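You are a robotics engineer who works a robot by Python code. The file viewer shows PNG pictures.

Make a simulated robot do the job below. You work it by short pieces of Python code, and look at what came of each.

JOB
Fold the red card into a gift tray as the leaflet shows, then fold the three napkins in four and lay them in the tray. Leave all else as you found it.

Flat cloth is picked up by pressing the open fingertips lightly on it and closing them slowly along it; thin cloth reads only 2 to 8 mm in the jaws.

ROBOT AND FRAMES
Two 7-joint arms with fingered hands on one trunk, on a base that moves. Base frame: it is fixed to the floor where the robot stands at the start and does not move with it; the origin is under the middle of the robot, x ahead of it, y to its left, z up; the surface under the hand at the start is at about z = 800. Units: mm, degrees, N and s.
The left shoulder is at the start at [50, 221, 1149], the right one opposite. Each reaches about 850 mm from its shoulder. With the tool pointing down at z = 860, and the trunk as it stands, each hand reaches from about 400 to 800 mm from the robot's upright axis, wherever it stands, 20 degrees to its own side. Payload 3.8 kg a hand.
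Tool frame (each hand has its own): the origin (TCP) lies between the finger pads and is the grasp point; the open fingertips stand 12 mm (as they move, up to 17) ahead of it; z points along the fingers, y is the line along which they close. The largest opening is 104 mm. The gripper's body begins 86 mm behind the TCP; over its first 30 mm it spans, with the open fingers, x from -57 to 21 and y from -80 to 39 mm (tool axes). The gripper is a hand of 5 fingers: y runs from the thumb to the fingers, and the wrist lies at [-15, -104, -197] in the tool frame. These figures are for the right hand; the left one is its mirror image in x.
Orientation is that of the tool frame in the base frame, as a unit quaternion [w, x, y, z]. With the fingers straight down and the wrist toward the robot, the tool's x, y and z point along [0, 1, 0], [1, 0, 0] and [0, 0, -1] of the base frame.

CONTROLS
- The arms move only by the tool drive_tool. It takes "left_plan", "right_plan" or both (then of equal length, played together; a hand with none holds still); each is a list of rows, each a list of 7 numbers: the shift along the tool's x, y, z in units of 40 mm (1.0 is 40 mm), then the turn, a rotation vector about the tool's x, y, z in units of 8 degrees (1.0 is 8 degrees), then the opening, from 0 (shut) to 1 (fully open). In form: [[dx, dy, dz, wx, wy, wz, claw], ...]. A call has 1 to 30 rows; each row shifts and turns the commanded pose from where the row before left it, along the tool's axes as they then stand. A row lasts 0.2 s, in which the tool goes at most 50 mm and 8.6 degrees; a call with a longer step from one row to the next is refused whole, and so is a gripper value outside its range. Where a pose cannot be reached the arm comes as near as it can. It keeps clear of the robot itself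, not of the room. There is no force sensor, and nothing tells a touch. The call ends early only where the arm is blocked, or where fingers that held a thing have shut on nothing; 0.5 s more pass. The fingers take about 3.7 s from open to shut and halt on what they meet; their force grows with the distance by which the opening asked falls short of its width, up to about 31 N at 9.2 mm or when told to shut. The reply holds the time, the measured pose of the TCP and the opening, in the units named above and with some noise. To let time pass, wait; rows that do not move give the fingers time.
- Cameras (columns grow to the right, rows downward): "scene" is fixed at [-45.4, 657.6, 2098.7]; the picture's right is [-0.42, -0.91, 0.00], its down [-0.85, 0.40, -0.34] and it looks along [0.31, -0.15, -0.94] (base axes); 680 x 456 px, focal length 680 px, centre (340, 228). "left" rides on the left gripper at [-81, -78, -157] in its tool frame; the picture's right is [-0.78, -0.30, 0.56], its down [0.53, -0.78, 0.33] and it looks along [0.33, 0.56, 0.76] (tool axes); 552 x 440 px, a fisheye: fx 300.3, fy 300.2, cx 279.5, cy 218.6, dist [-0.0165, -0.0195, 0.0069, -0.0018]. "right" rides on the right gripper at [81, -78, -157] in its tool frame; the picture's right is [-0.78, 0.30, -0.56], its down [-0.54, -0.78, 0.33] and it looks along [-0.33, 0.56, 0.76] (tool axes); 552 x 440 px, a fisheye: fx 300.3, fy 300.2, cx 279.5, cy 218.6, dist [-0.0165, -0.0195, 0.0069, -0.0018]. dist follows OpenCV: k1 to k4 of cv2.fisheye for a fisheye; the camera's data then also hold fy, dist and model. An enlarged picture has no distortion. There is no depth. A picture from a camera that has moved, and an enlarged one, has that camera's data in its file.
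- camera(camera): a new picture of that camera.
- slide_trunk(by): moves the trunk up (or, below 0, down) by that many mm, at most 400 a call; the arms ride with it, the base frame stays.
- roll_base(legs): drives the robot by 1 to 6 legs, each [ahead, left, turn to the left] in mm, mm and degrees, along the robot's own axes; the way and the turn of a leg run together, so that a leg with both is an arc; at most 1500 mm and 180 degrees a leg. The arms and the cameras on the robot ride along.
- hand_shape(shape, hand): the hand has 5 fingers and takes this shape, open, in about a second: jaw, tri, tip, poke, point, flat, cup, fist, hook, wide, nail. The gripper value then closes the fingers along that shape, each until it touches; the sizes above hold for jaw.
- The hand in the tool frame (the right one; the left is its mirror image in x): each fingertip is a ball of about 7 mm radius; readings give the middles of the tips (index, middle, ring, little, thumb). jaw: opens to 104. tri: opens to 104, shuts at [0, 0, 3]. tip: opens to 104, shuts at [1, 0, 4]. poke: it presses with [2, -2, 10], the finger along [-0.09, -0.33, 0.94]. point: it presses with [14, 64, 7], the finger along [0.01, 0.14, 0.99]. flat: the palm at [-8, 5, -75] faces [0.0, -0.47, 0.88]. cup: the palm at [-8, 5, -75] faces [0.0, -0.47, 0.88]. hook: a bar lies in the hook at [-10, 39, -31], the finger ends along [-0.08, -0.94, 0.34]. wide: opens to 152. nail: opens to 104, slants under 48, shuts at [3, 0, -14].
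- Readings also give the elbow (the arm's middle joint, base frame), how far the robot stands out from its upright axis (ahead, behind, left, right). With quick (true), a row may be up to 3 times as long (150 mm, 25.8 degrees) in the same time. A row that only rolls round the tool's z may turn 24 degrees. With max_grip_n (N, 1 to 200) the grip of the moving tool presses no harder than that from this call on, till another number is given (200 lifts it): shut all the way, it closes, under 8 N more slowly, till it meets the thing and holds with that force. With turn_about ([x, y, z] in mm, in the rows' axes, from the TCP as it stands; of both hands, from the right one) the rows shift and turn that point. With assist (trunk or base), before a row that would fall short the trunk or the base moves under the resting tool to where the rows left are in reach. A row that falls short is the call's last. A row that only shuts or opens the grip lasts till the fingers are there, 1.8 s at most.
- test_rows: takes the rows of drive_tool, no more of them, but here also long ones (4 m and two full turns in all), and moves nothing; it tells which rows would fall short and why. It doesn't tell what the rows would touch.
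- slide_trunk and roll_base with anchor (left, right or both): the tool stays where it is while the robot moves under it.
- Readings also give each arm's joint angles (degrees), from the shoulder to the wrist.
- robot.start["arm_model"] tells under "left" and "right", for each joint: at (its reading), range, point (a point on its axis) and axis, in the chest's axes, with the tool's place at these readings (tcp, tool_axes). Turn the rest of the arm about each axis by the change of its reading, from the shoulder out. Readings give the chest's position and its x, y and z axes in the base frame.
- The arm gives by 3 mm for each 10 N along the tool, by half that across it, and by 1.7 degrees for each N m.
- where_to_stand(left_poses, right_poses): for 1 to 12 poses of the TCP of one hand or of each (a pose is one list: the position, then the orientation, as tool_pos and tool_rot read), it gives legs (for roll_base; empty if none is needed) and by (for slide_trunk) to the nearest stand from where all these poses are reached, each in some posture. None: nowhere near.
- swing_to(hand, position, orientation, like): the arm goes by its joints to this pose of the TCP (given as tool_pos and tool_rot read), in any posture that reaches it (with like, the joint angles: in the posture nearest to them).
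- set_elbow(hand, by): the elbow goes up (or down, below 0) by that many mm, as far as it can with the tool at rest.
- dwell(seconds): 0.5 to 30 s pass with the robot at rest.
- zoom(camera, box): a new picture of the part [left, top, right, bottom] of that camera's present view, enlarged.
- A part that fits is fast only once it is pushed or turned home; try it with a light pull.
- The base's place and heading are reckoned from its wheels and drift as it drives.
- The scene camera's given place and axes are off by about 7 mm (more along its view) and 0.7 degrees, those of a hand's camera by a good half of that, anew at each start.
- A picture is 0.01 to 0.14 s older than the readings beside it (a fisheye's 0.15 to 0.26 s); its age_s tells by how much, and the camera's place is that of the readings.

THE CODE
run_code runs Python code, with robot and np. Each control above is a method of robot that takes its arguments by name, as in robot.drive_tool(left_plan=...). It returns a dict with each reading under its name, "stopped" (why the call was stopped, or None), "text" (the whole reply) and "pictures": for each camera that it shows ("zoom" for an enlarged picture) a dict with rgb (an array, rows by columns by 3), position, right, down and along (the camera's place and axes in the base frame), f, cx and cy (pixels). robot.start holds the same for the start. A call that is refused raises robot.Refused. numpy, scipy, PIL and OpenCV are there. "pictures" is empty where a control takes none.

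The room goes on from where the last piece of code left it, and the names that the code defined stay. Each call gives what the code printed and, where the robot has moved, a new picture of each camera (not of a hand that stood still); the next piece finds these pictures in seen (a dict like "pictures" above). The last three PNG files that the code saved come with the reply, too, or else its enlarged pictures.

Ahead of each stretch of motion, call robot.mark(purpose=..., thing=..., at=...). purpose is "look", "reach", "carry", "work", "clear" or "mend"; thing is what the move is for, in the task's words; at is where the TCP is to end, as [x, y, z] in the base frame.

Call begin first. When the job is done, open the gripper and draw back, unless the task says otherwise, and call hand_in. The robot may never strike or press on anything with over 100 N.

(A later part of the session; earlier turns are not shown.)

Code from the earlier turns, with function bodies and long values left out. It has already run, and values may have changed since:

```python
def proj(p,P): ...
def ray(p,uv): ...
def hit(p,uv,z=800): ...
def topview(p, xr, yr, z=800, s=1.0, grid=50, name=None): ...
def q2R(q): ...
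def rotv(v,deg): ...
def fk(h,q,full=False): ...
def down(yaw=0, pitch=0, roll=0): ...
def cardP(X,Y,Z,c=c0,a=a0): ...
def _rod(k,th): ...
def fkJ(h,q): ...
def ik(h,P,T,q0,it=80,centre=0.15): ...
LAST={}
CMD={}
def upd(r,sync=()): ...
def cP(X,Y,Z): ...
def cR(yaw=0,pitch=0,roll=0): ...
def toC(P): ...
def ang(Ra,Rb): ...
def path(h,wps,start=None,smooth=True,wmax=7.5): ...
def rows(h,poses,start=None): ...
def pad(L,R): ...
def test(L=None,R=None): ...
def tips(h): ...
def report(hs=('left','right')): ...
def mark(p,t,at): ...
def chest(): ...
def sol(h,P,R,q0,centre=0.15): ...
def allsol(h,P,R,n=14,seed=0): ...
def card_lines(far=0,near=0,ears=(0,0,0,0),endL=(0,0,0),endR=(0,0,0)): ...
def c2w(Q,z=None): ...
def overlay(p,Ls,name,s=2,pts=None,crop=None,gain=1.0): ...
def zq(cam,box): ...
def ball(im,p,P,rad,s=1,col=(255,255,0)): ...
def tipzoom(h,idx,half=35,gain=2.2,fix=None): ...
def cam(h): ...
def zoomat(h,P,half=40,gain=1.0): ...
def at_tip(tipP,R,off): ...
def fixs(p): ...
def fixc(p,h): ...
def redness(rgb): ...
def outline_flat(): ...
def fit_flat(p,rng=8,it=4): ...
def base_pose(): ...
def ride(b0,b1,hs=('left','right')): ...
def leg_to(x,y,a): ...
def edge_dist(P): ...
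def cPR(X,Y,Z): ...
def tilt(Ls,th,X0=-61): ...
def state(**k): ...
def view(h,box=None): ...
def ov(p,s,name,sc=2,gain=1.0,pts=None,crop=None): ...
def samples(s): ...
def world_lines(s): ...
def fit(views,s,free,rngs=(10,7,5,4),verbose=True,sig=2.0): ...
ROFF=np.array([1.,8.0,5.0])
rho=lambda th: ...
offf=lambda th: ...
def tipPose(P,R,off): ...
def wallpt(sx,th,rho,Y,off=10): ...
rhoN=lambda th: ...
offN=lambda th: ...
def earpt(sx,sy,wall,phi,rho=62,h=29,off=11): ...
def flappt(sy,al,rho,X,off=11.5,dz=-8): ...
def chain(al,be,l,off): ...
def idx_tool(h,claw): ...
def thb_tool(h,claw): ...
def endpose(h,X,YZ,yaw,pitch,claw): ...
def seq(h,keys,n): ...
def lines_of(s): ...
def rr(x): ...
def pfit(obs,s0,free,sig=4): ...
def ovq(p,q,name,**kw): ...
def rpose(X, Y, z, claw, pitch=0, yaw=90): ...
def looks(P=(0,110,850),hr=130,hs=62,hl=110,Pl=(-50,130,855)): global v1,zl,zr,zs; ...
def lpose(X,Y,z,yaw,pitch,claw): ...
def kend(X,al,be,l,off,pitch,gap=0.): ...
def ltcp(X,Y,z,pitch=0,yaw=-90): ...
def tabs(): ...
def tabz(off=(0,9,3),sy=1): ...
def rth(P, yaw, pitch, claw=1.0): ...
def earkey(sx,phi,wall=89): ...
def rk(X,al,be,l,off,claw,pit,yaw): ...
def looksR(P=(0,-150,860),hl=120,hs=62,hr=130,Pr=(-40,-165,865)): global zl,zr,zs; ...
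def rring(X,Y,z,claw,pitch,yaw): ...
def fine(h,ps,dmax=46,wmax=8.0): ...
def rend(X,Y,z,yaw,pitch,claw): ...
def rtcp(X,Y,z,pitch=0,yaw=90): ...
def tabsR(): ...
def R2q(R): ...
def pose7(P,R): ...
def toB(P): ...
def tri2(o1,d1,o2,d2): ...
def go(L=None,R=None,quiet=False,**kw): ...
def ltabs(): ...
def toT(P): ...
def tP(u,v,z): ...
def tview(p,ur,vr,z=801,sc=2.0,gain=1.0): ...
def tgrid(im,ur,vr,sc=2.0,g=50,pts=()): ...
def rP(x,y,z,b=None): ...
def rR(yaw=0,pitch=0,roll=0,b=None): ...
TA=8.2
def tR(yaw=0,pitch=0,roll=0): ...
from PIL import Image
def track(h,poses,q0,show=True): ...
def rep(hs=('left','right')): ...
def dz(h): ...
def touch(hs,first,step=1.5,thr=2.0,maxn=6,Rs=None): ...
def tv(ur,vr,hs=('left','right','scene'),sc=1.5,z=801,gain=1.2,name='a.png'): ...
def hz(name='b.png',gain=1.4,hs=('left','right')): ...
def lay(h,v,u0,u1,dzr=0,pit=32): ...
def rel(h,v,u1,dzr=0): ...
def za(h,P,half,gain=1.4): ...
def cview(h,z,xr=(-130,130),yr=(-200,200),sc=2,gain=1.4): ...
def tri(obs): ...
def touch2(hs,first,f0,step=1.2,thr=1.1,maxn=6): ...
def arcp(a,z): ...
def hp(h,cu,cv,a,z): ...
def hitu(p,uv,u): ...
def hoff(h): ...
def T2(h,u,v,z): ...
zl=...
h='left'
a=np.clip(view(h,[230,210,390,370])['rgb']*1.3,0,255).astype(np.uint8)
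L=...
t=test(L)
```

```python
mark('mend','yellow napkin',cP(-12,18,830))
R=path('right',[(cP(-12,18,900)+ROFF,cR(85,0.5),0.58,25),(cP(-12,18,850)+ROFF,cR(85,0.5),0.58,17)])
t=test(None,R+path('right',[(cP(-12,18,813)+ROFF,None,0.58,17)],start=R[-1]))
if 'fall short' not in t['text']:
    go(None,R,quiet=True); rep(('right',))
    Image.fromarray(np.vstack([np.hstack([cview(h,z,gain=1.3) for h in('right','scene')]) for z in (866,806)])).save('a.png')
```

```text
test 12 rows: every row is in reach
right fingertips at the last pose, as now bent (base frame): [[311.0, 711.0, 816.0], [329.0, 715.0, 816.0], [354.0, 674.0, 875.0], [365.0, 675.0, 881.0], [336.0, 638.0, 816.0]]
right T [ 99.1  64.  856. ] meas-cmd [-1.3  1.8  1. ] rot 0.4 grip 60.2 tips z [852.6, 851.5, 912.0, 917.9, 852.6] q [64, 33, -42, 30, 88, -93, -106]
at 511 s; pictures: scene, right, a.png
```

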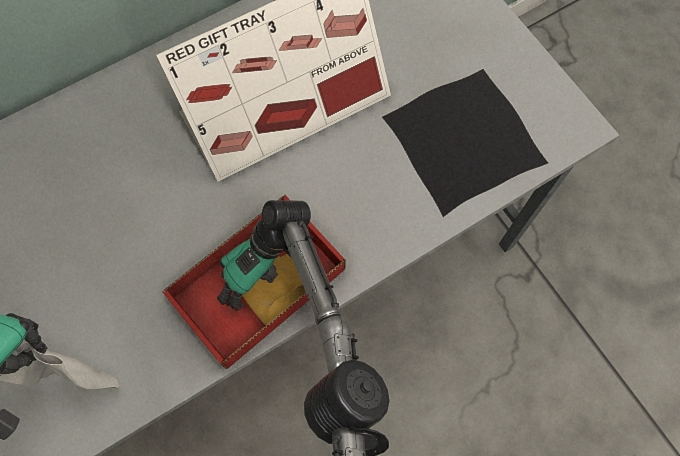

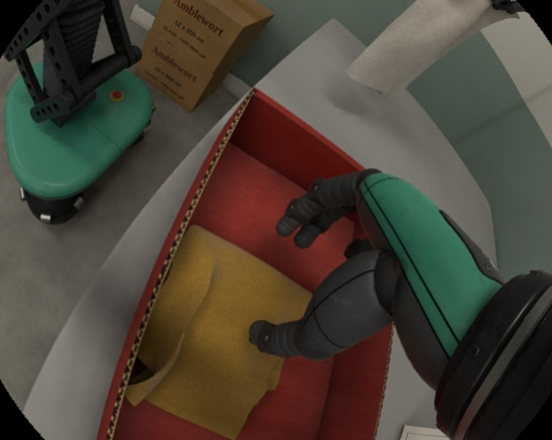

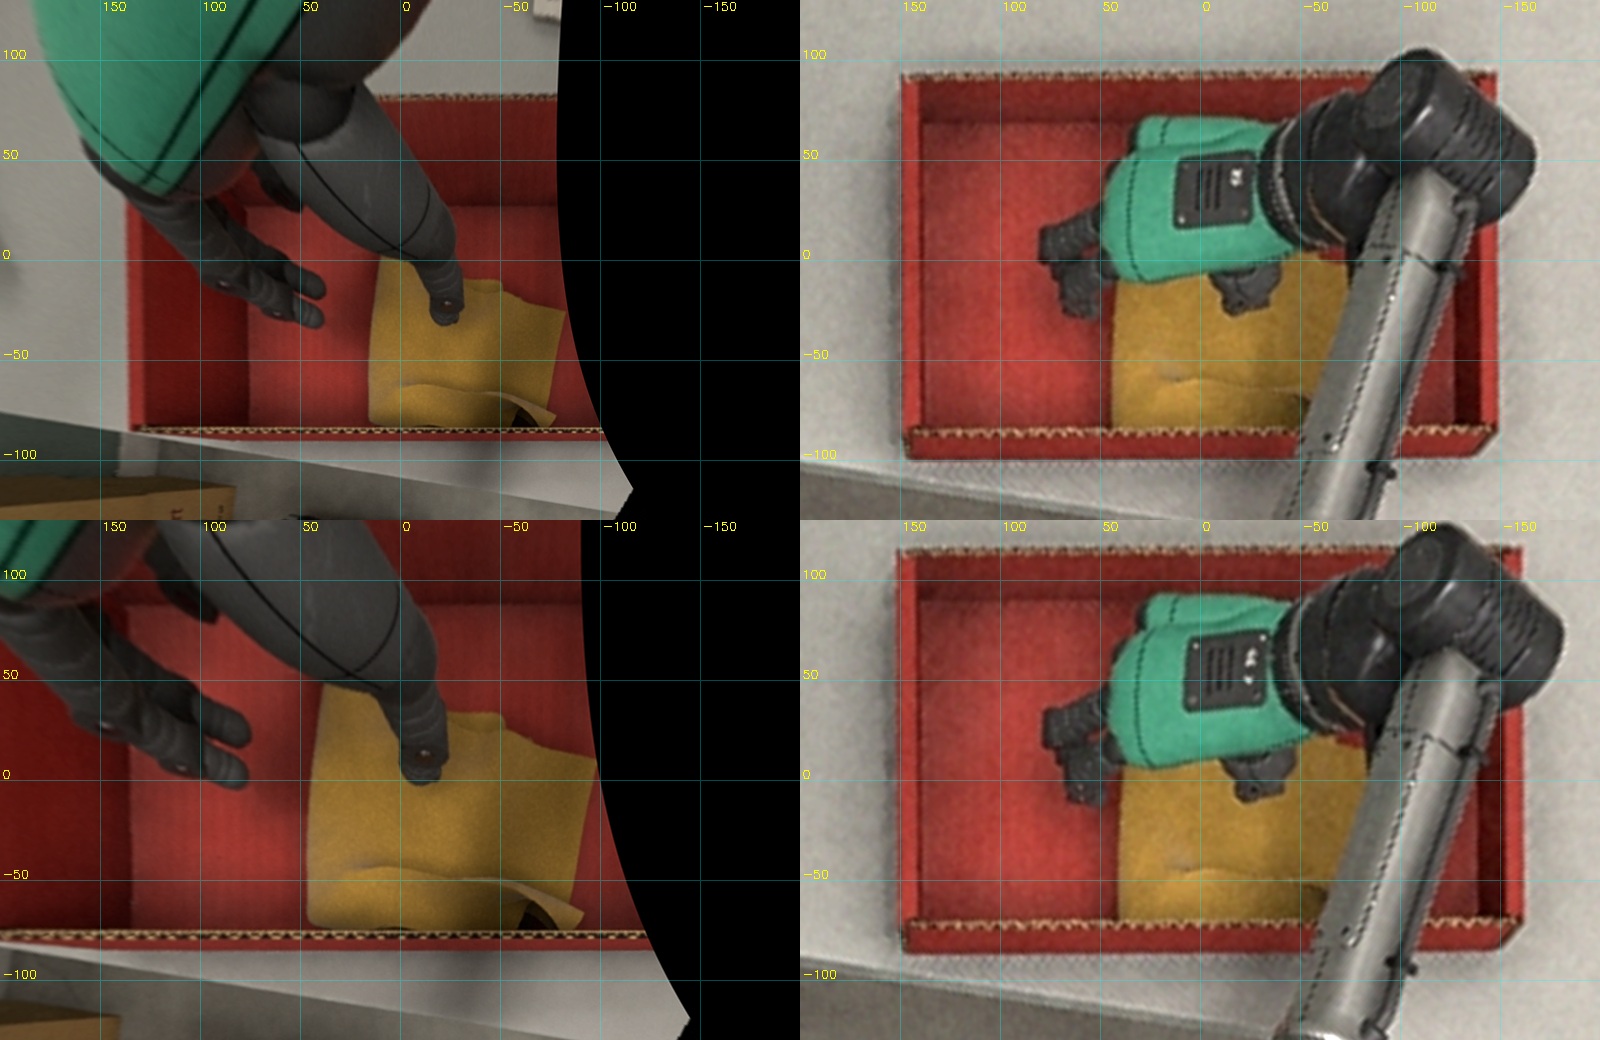

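```python
mark('mend','yellow napkin',cP(-12,20,817))
R=path('right',[(cP(-12,20,822)+ROFF,None,0.58,14),(cP(-12,20,811.5)+ROFF,None,0.58,4)])
go(None,R,quiet=True); rep(('right',))
PR=CMD['right'][0].copy()
R=path('right',[(PR,None,0,4,11),(PR,None,0,4,2)],smooth=False)
go(None,R,quiet=True,max_grip_n=15); rep(('right',)); print(LAST['right_fingertips'])
hz(hs=('right',),gain=1.6)
```

```text
right T [ 97.7  65.4 818.5] meas-cmd [-2.3  1.1  2. ] rot 0.3 grip 60.2 tips z [815.0, 813.9, 874.5, 880.5, 815.2] q [68, 26, -46, 14, 88, -89, -116]
right T [ 97.5  65.6 819. ] meas-cmd [-2.5  1.2  2.5] rot 0.3 grip 9.8 tips z [815.6, 815.7, 884.7, 889.1, 819.2] q [68, 26, -46, 14, 88, -89, -116]
[[9.3, 11.3, 3.4], [-8.5, 10.6, 3.4], [-25.4, -3.8, -65.7], [-37.1, -6.2, -70.0], [2.0, -4.2, -0.2]]
at 516 s; pictures: scene, right, b.png
```

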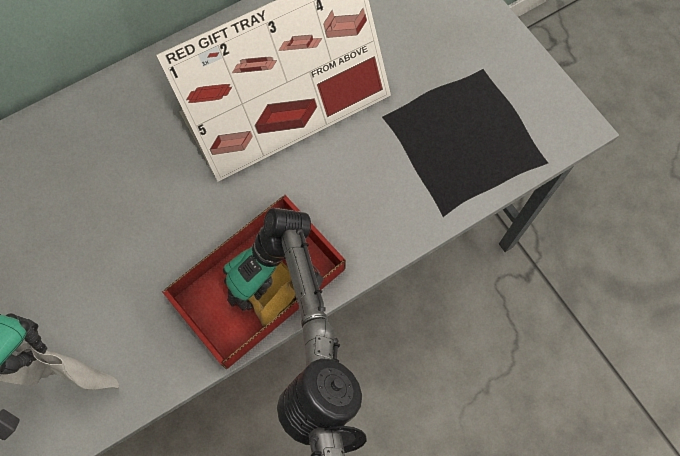

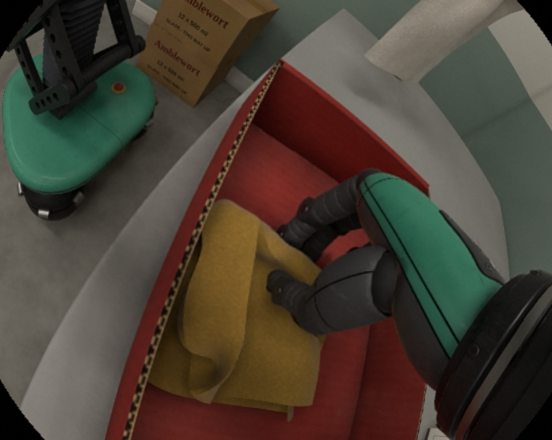

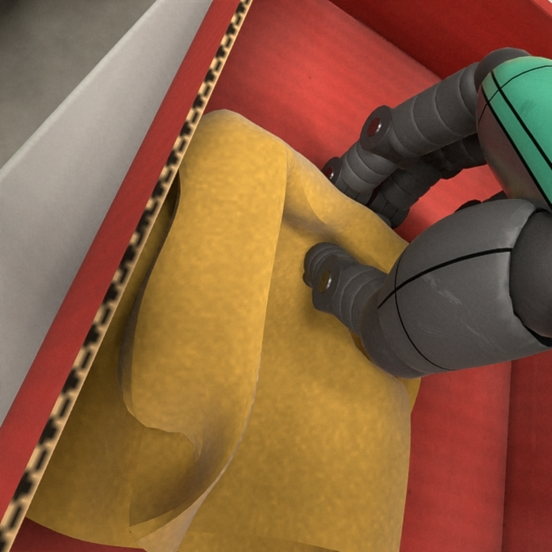

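```python
mark('carry','white napkin',cP(0,20,1130))
R=path('right',[(cP(0,10,860)+ROFF,None,0,12),(cP(0,0,1010)+ROFF,cR(75,3),0,22),(rP(480,-380,1020),rR(70,3),0,22)])
L=path('left',[(rP(445,0,1132),cR(-90,2),0,10,len(R))])
t=test(L,R)
if 'fall short' not in t['text']:
    go(L,R,quiet=True); rep()
    r=robot.roll_base(legs=[leg_to(*np.r_[tP(-335,75,0)[:2],TA])]); upd(r,('left','right')); print(r['stopped'],base_pose()); rep(); print(toC(CMD['left'][0]))
    Image.fromarray(np.vstack([np.hstack([cview(h,z,gain=1.3) for h in('left','right')]) for z in (866,803)])).save('a.png')
```

```text
test 17 rows: right hand would fall short: row 1 (row 1: the arm is stretched; short by 8.0 mm and 0.0 degrees; another posture of the arm reaches the last pose; with assist the robot looks for a place from which the rows are in reach)
left fingertips at the last pose, as now bent (base frame): [[168.0, 992.0, 1129.0], [183.0, 997.0, 1128.0], [198.0, 1014.0, 1198.0], [208.0, 1018.0, 1204.0], [172.0, 1003.0, 1130.0]]
right fingertips at the last pose, as now bent (base frame): [[256.0, 642.0, 1018.0], [273.0, 637.0, 1019.0], [285.0, 616.0, 1087.0], [296.0, 611.0, 1091.0], [259.0, 625.0, 1021.0]]
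at 516 s; pictures: scene
```

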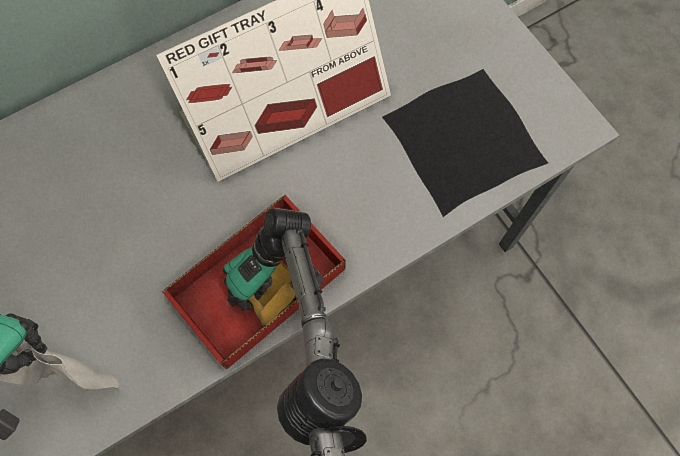

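```python
R=path('right',[(cP(-14,20,850)+ROFF,cR(80,0.5),0,12),(cP(-5,10,1010)+ROFF,cR(70,3),0,22),(rP(480,-380,1020),rR(70,3),0,22)])
L=path('left',[(rP(445,0,1132),cR(-90,2),0,10,len(R))])
t=test(L,R)
if 'fall short' not in t['text']:
    go(L,R,quiet=True); rep()
    r=robot.roll_base(legs=[leg_to(*np.r_[tP(-335,75,0)[:2],TA])]); upd(r,('left','right')); print(r['stopped'],base_pose()); rep(); print(toC(CMD['left'][0]))
    Image.fromarray(np.vstack([np.hstack([cview(h,z,gain=1.3) for h in('left','right')]) for z in (866,803)])).save('a.png')
```

```text
test 16 rows: every row is in reach
left fingertips at the last pose, as now bent (base frame): [[168.0, 992.0, 1128.0], [183.0, 998.0, 1127.0], [198.0, 1014.0, 1198.0], [208.0, 1018.0, 1204.0], [172.0, 1004.0, 1130.0]]
right fingertips at the last pose, as now bent (base frame): [[256.0, 642.0, 1017.0], [273.0, 637.0, 1018.0], [285.0, 616.0, 1087.0], [296.0, 611.0, 1091.0], [259.0, 624.0, 1021.0]]
left T [  -6.7  405.8 1133.3] meas-cmd [-2.3  1.5  1.3] rot 0.3 grip 0.0 tips z [1128.9, 1127.6, 1197.4, 1204.1, 1129.9] q [92, 38, -71, 101, 104, -70, -18]
right T [  26.5   25.5 1021.2] meas-cmd [-2.1  1.4  1.2] rot 0.2 grip 8.8 tips z [1017.3, 1018.3, 1086.7, 1090.9, 1021.2] q [43, 66, -23, 83, 104, -87, -62]
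None [-102.1  616.3    8.3]
left T [ 112.    73.8 1133.1] meas-cmd [0. 0. 0.] rot 0.0 grip 0.0 tips z [1128.7, 1127.4, 1197.1, 1203.8, 1129.7] q [92, 38, -71, 101, 104, -70, -18]
right T [ 147.7 -306.9 1020.9] meas-cmd [0. 0. 0.] rot 0.0 grip 8.8 tips z [1017.0, 1018.0, 1086.4, 1090.7, 1020.9] q [43, 66, -23, 83, 104, -87, -63]
[   4.8   35.2 1133.1]
at 523 s; pictures: scene, right, left, a.png
```

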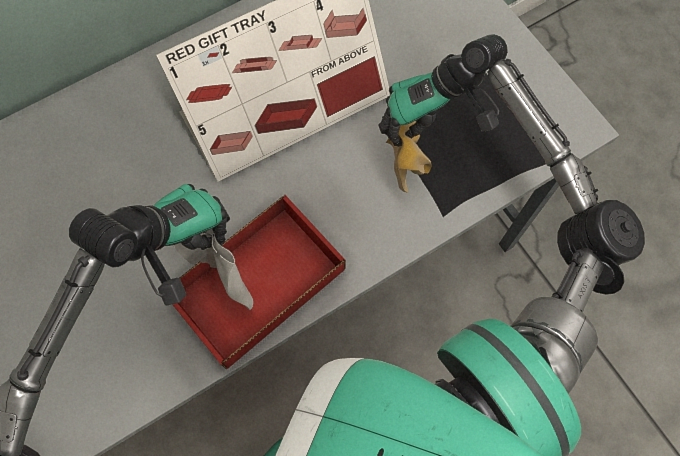

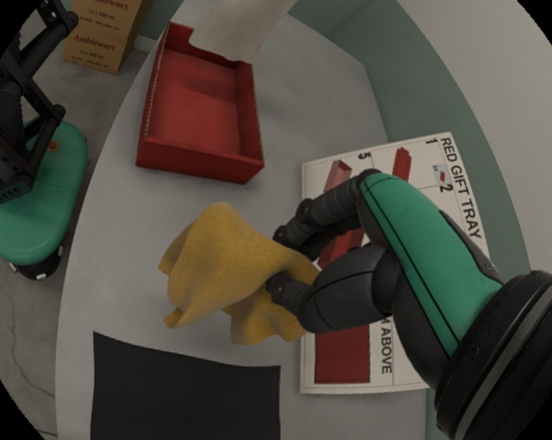

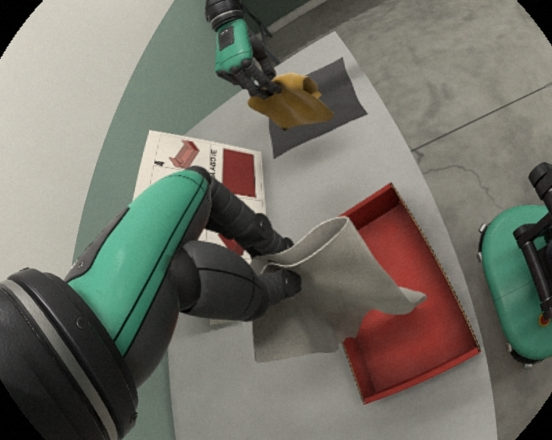

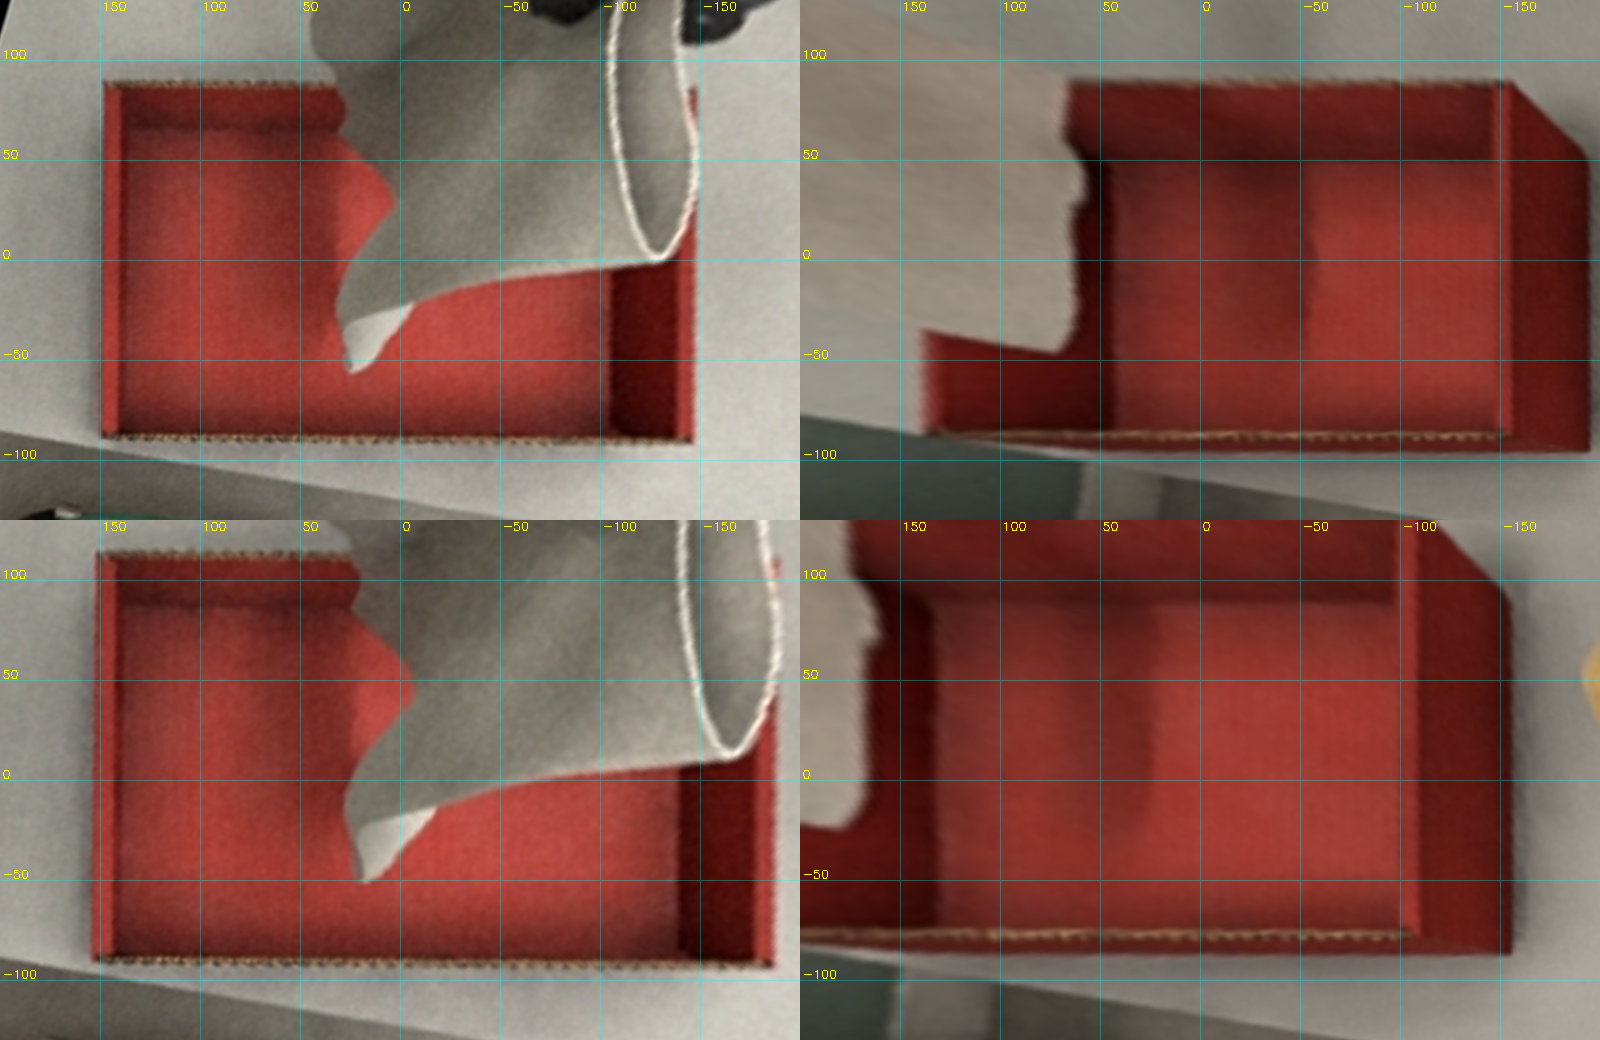

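```python
mark('work','white napkin',cP(-3,-115,935))
L=path('left',[(cP(-3,25,1055),cR(-90,2),0,22),(cP(-3,0,1035),None,0,12),(cP(-3,-65,990),None,0,14),(cP(-3,-118,935),cR(-90,0),0,14)])
L2=path('left',[(cP(-3,-95,905),cR(-90,12),0,12),(cP(-3,-55,862),cR(-90,26),0,12),(cP(-3,-20,828),cR(-90,35),0,12)],start=L[-1])
t=test(L+L2)
if 'fall short' not in t['text']:
    go(L,quiet=True); rep(('left',))
    Image.fromarray(np.hstack([cview(h,805,gain=1.2) for h in('left','scene')])).save('a.png')
    Image.fromarray(np.hstack([za('left',cP(0,-70,850),130,1.2),za('right',cP(0,-70,850),80,1.6)])).save('b.png')
```

```text
test 33 rows: every row is in reach
left fingertips at the last pose, as now bent (base frame): [[340.0, 624.0, 827.0], [355.0, 628.0, 826.0], [360.0, 680.0, 879.0], [369.0, 687.0, 883.0], [345.0, 635.0, 823.0]]
left T [127.4 -78.3 935.3] meas-cmd [-0.5  0.4  0.3] rot 0.2 grip 0.0 tips z [930.7, 929.4, 999.6, 1006.3, 932.1] q [79, 11, -86, 79, 85, -53, -17]
at 528 s; pictures: scene, left, a.png, b.png
```

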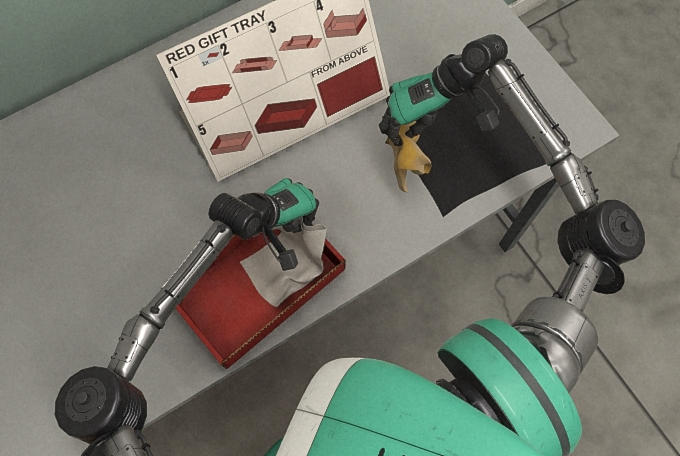

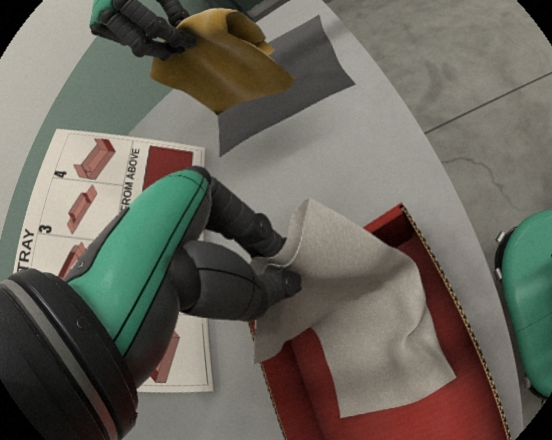

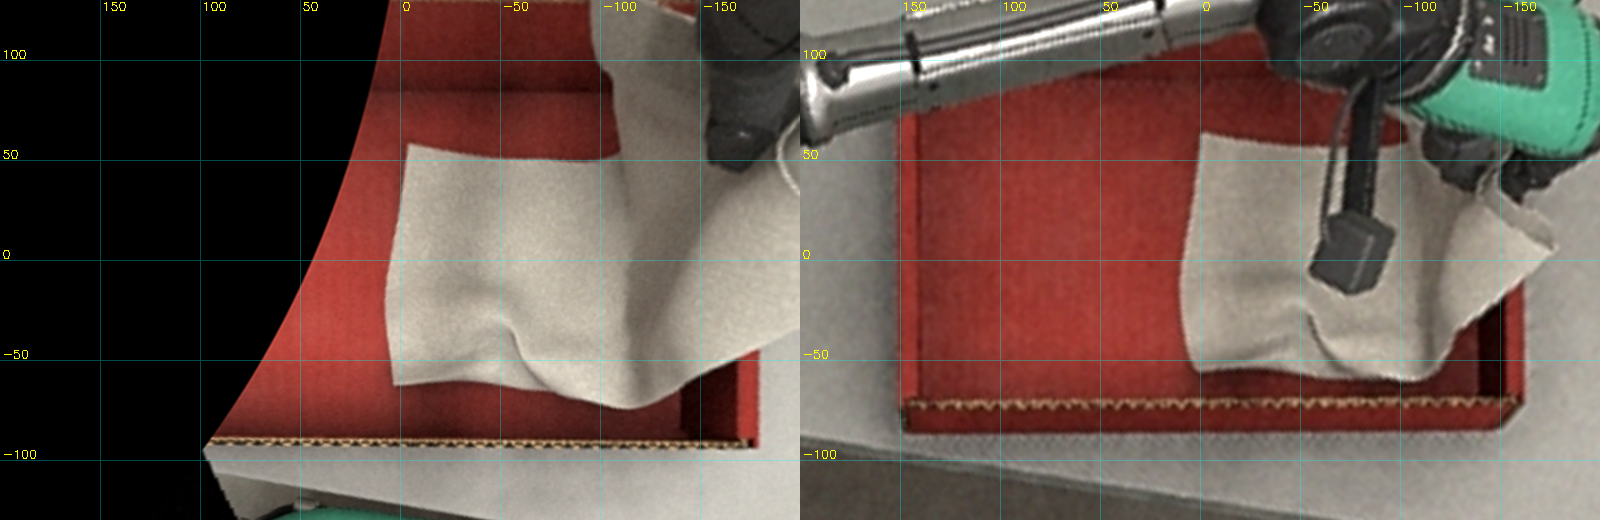

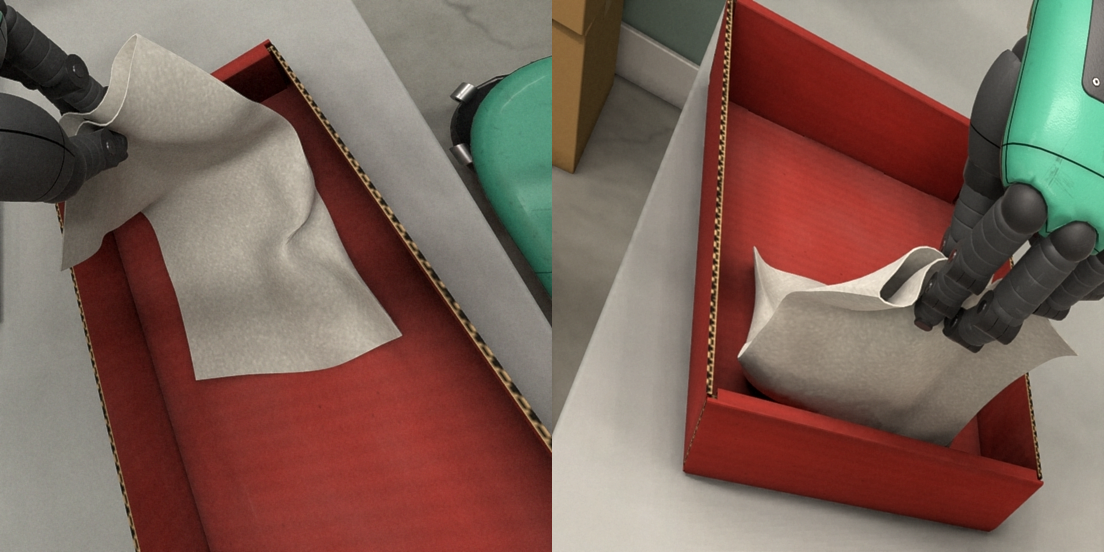

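```python
mark('work','white napkin',cP(-3,-20,828))
go(L2,quiet=True); rep(('left',))
Image.fromarray(np.hstack([cview(h,808,gain=1.2) for h in('left','scene')])).save('a.png')
Image.fromarray(np.hstack([za('left',cP(0,-40,820),110,1.1),za('right',cP(0,-60,830),65,1.6)])).save('b.png')
Image.fromarray(view('scene',[190,180,360,350])['rgb']).save('c.png')
```

```text
left T [112.1  18.8 828.4] meas-cmd [-0.7  0.6  0.4] rot 0.3 grip 0.0 tips z [826.9, 826.4, 878.4, 883.0, 823.0] q [37, 31, -60, 83, 119, -37, -84]
at 532 s; pictures: scene, left, a.png, b.png, c.png
```

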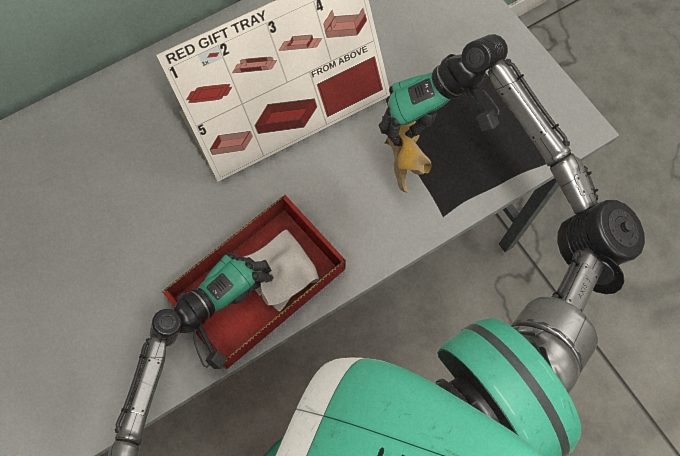

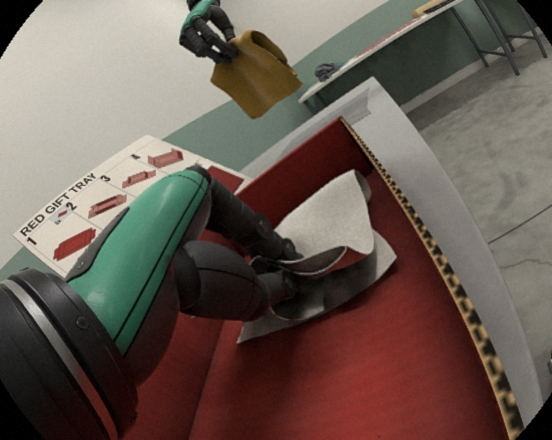

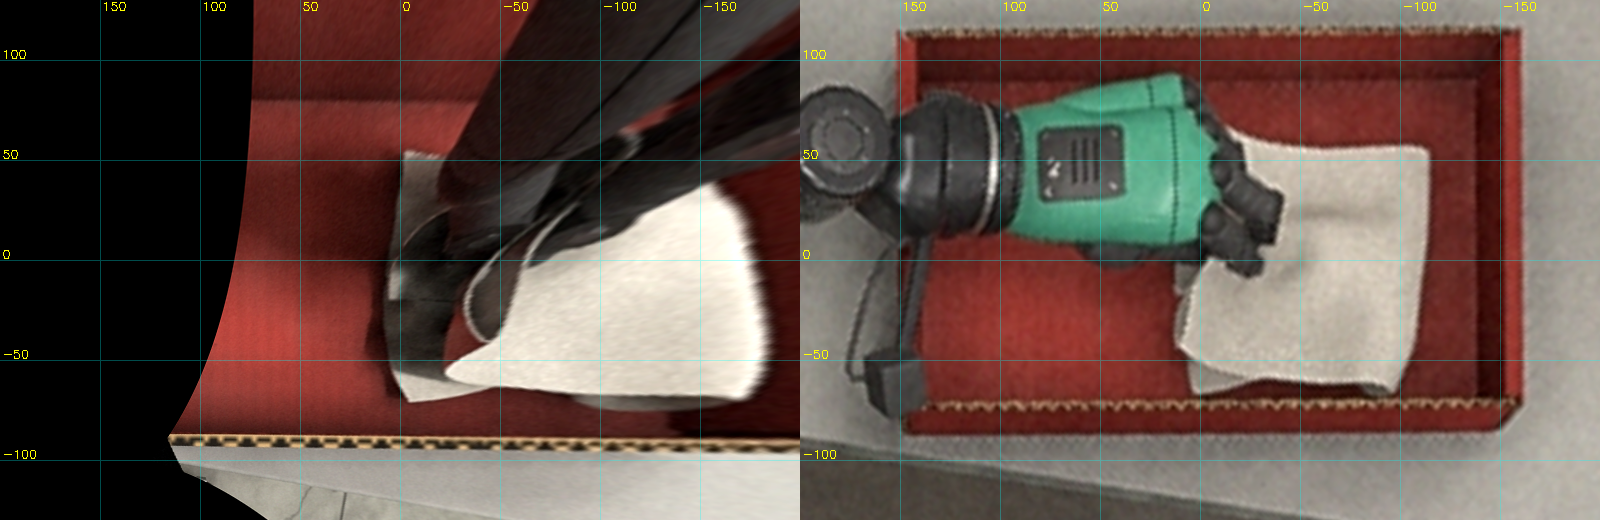

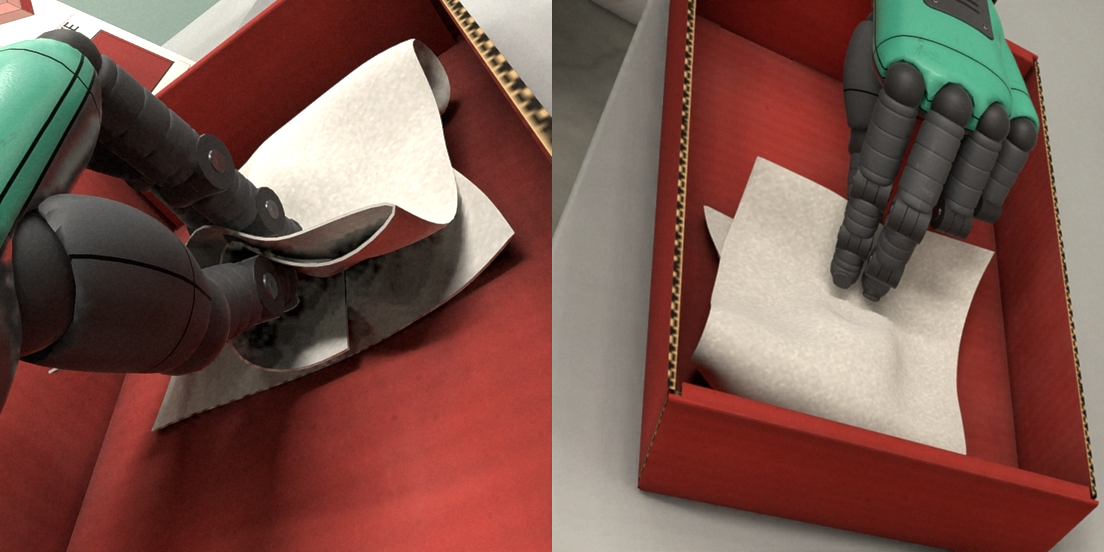

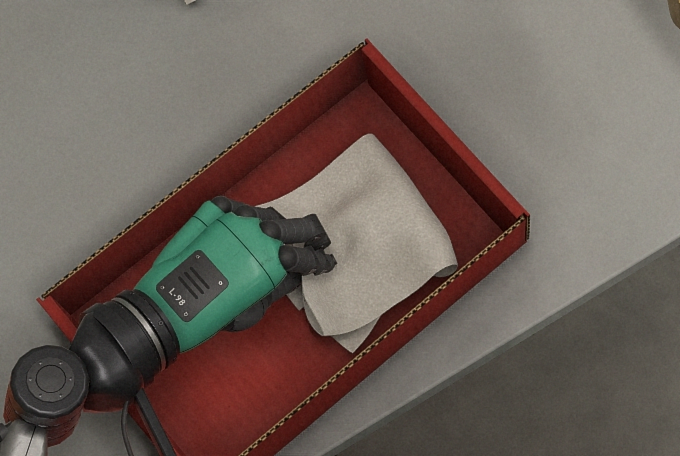

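```python
Image.fromarray(np.hstack([np.clip(view('left',[230,235,370,375])['rgb']*2.2,0,255).astype(np.uint8),za('right',cP(20,-15,825),35,1.8)])).save('b.png')
pl=view('left')
for uv in [(324,312),(295,320),(238,343),(397,257)]: print(uv,toC(hit(pl,uv,808)))
```

```text
(324, 312) [-19.4   7.  808. ]
(295, 320) [  2.2   1.4 808. ]
(238, 343) [ 53.3  -2.  808. ]
(397, 257) [-70.9  -4.6 808. ]
at 532 s; pictures: b.png
```

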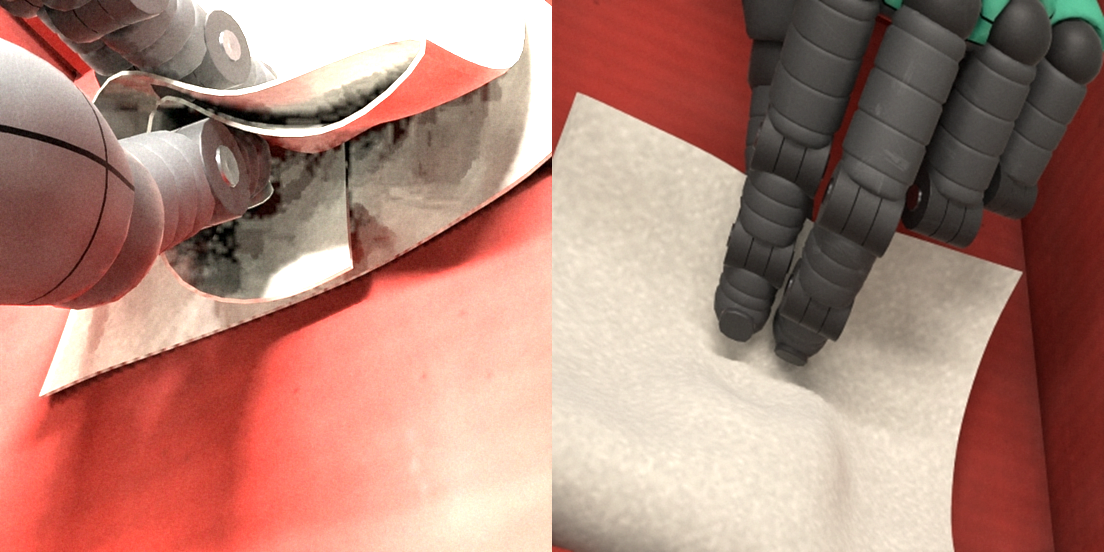

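```python
mark('mend','white napkin',cP(15,-60,895))
L=path('left',[(cP(5,-35,860),cR(-90,28),0,13),(cP(18,-60,895),cR(-90,15),0,13)])
go(L,quiet=True); rep(('left',))
Image.fromarray(np.hstack([za('left',cP(10,-40,840),110,1.2),za('right',cP(10,-50,850),65,1.6)])).save('b.png')
Image.fromarray(view('scene',[190,180,360,350])['rgb']).save('c.png')
```

```text
left T [138.8 -17.9 894.8] meas-cmd [-1.   0.2 -0.2] rot 0.4 grip 0.0 tips z [891.4, 890.4, 955.8, 961.8, 890.7] q [67, 27, -82, 87, 95, -38, -37]
at 534 s; pictures: scene, left, b.png, c.png
```

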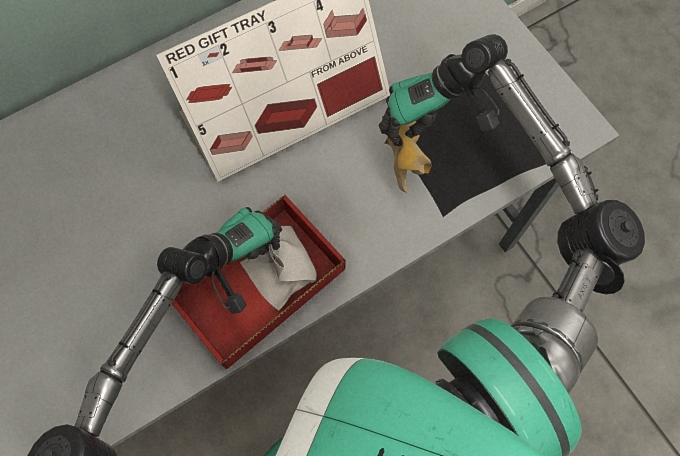

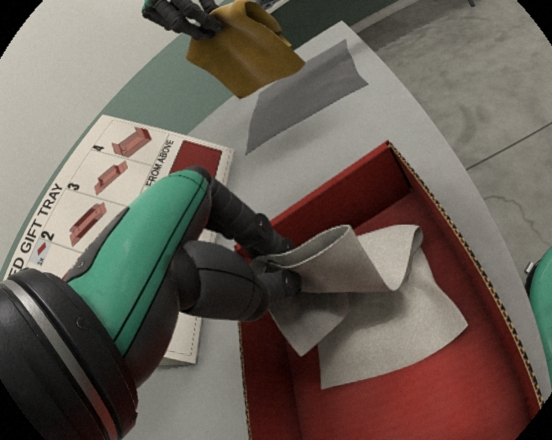

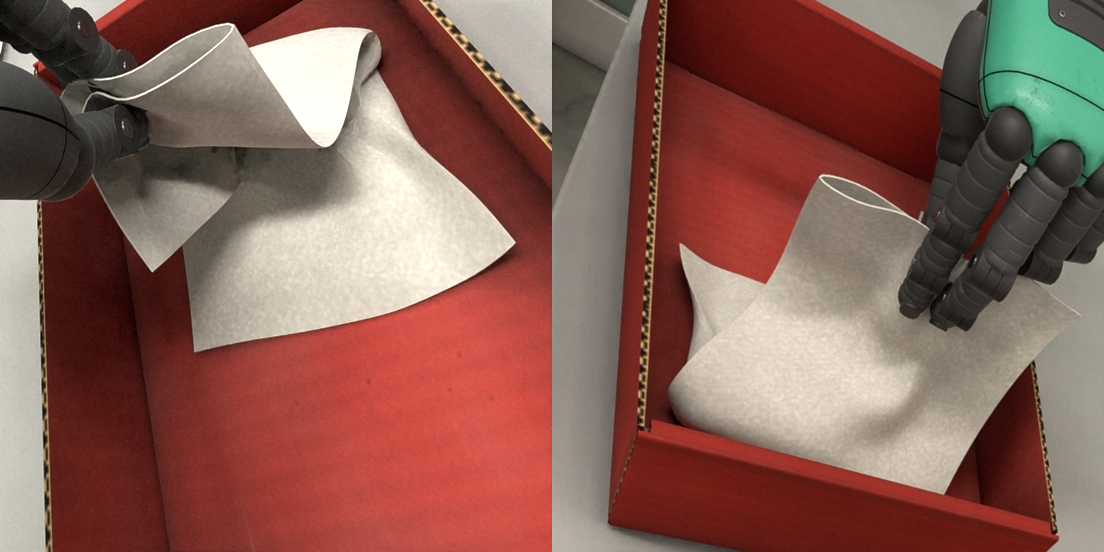

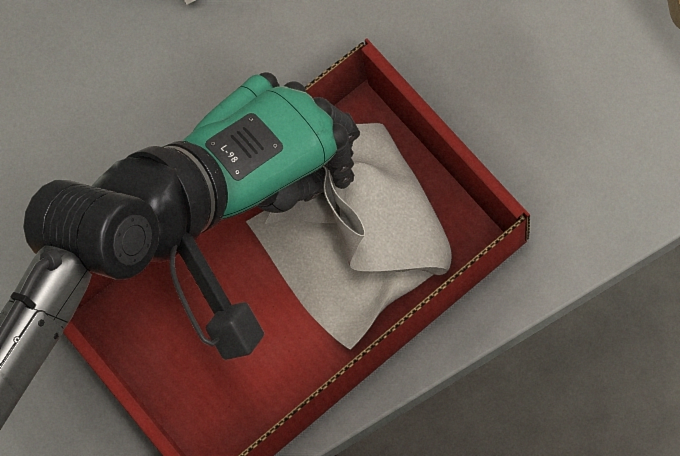

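```python
pl=view('left'); psn=view('scene',[235,210,285,260]); Image.fromarray(psn['rgb']).save('c.png')
X,e=tri([(pl,(302,355)),(view('scene'),(256.5,235.8))]); print(toC(X),e,toC(CMD['left'][0]))
for z in (830,840,850,860,870): print(z,toC(hit(pl,(302,355),z)))
print(toC(hit(pl,(322,388),805)),toC(hit(pl,(467,326),810)))
```

```text
[106.3 -68.7 743.9] [0.6, 0.6] [ 18. -60. 895.]
830 [ 54.2 -31.6 830. ]
840 [ 48.2 -27.3 840. ]
850 [ 42.2 -23.  850. ]
860 [ 36.3 -18.6 860. ]
870 [ 30.3 -14.3 870. ]
[ 56.5  -5.7 805. ] [-6.91e+01  2.00e-01  8.10e+02]
at 534 s; pictures: c.png
```

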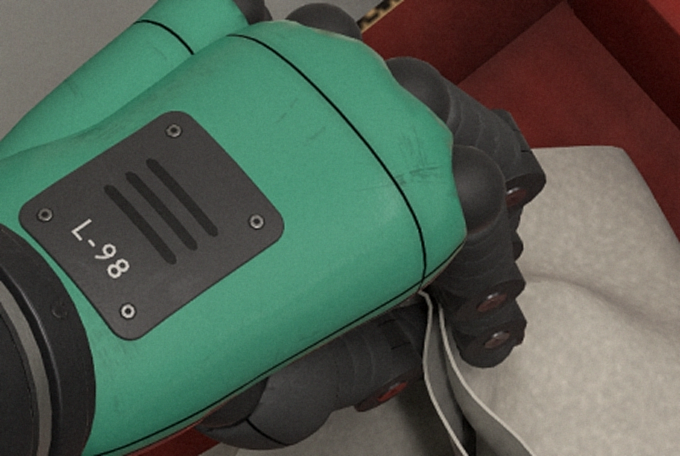

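```python
mark('work','white napkin',cP(-10,-18,828))
L=path('left',[(cP(27,-42,872),cR(-90,15),0,10),(cP(24,-37,858),cR(-90,16),0,7),(cP(8,-27,841),cR(-90,22),0,8),(cP(-9,-18,828),cR(-90,30),0,8)])
go(L,quiet=True); rep(('left',))
Image.fromarray(np.hstack([np.clip(view('left',[210,220,380,390])['rgb']*1.8,0,255).astype(np.uint8),za('right',cP(0,-50,830),65,1.6)])).save('b.png')
Image.fromarray(view('scene',[190,180,360,350])['rgb']).save('c.png')
```

```text
left T [105.9  19.2 828.5] meas-cmd [-0.6 -0.   0.5] rot 0.1 grip 0.0 tips z [826.5, 826.0, 881.9, 886.9, 823.4] q [43, 34, -67, 87, 114, -34, -75]
at 538 s; pictures: scene, left, b.png, c.png
```

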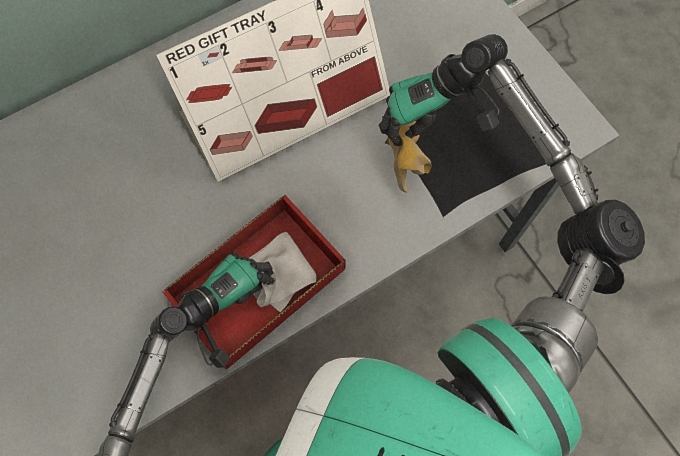

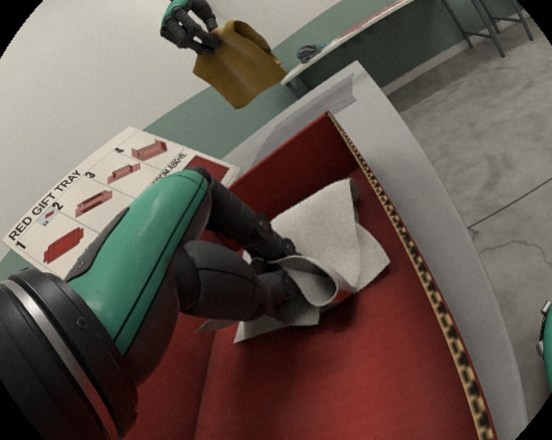

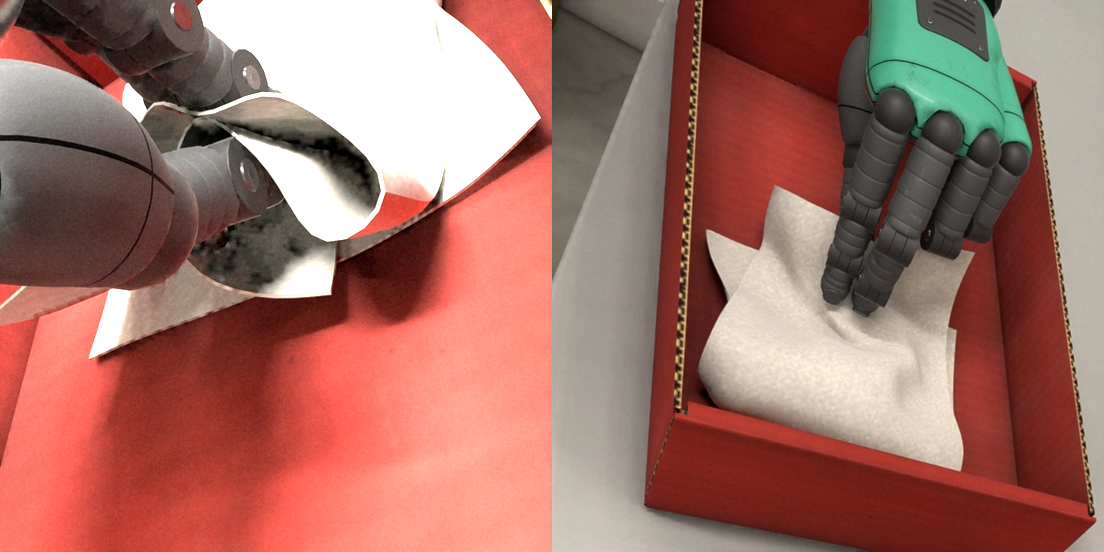

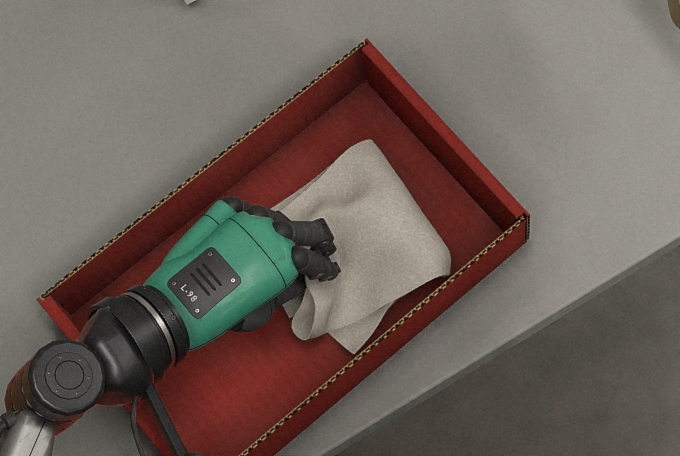

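```python
mark('mend','white napkin',cP(0,-62,900))
Rz=lambda a: rotv([0,0,1],a)
L=path('left',[(cP(-5,-35,862),cR(-90,22)@Rz(10),0,13),(cP(-3,-62,900),cR(-90,8)@Rz(38),0,12)])
L2=path('left',[(cP(-6,-42,865),cR(-90,12)@Rz(38),0,10),(cP(-8,-22,830),cR(-90,18)@Rz(38),0,9)],start=L[-1])
t=test(L+L2)
if 'fall short' not in t['text']:
    go(L,quiet=True); rep(('left',))
    Image.fromarray(np.hstack([za('left',cP(10,-40,850),110,1.2),za('right',cP(10,-50,850),65,1.6)])).save('b.png')
    Image.fromarray(view('scene',[190,180,360,350])['rgb']).save('c.png')
```

```text
test 18 rows: every row is in reach
left fingertips at the last pose, as now bent (base frame): [[334.0, 628.0, 824.0], [347.0, 622.0, 827.0], [363.0, 645.0, 895.0], [373.0, 644.0, 903.0], [344.0, 635.0, 825.0]]
left T [118.7 -23.4 900. ] meas-cmd [-0.6 -0.   0. ] rot 0.1 grip 0.0 tips z [895.1, 895.2, 965.3, 972.7, 897.5] q [71, 14, -79, 70, 108, -67, -77]
at 540 s; pictures: scene, left, b.png, c.png
```

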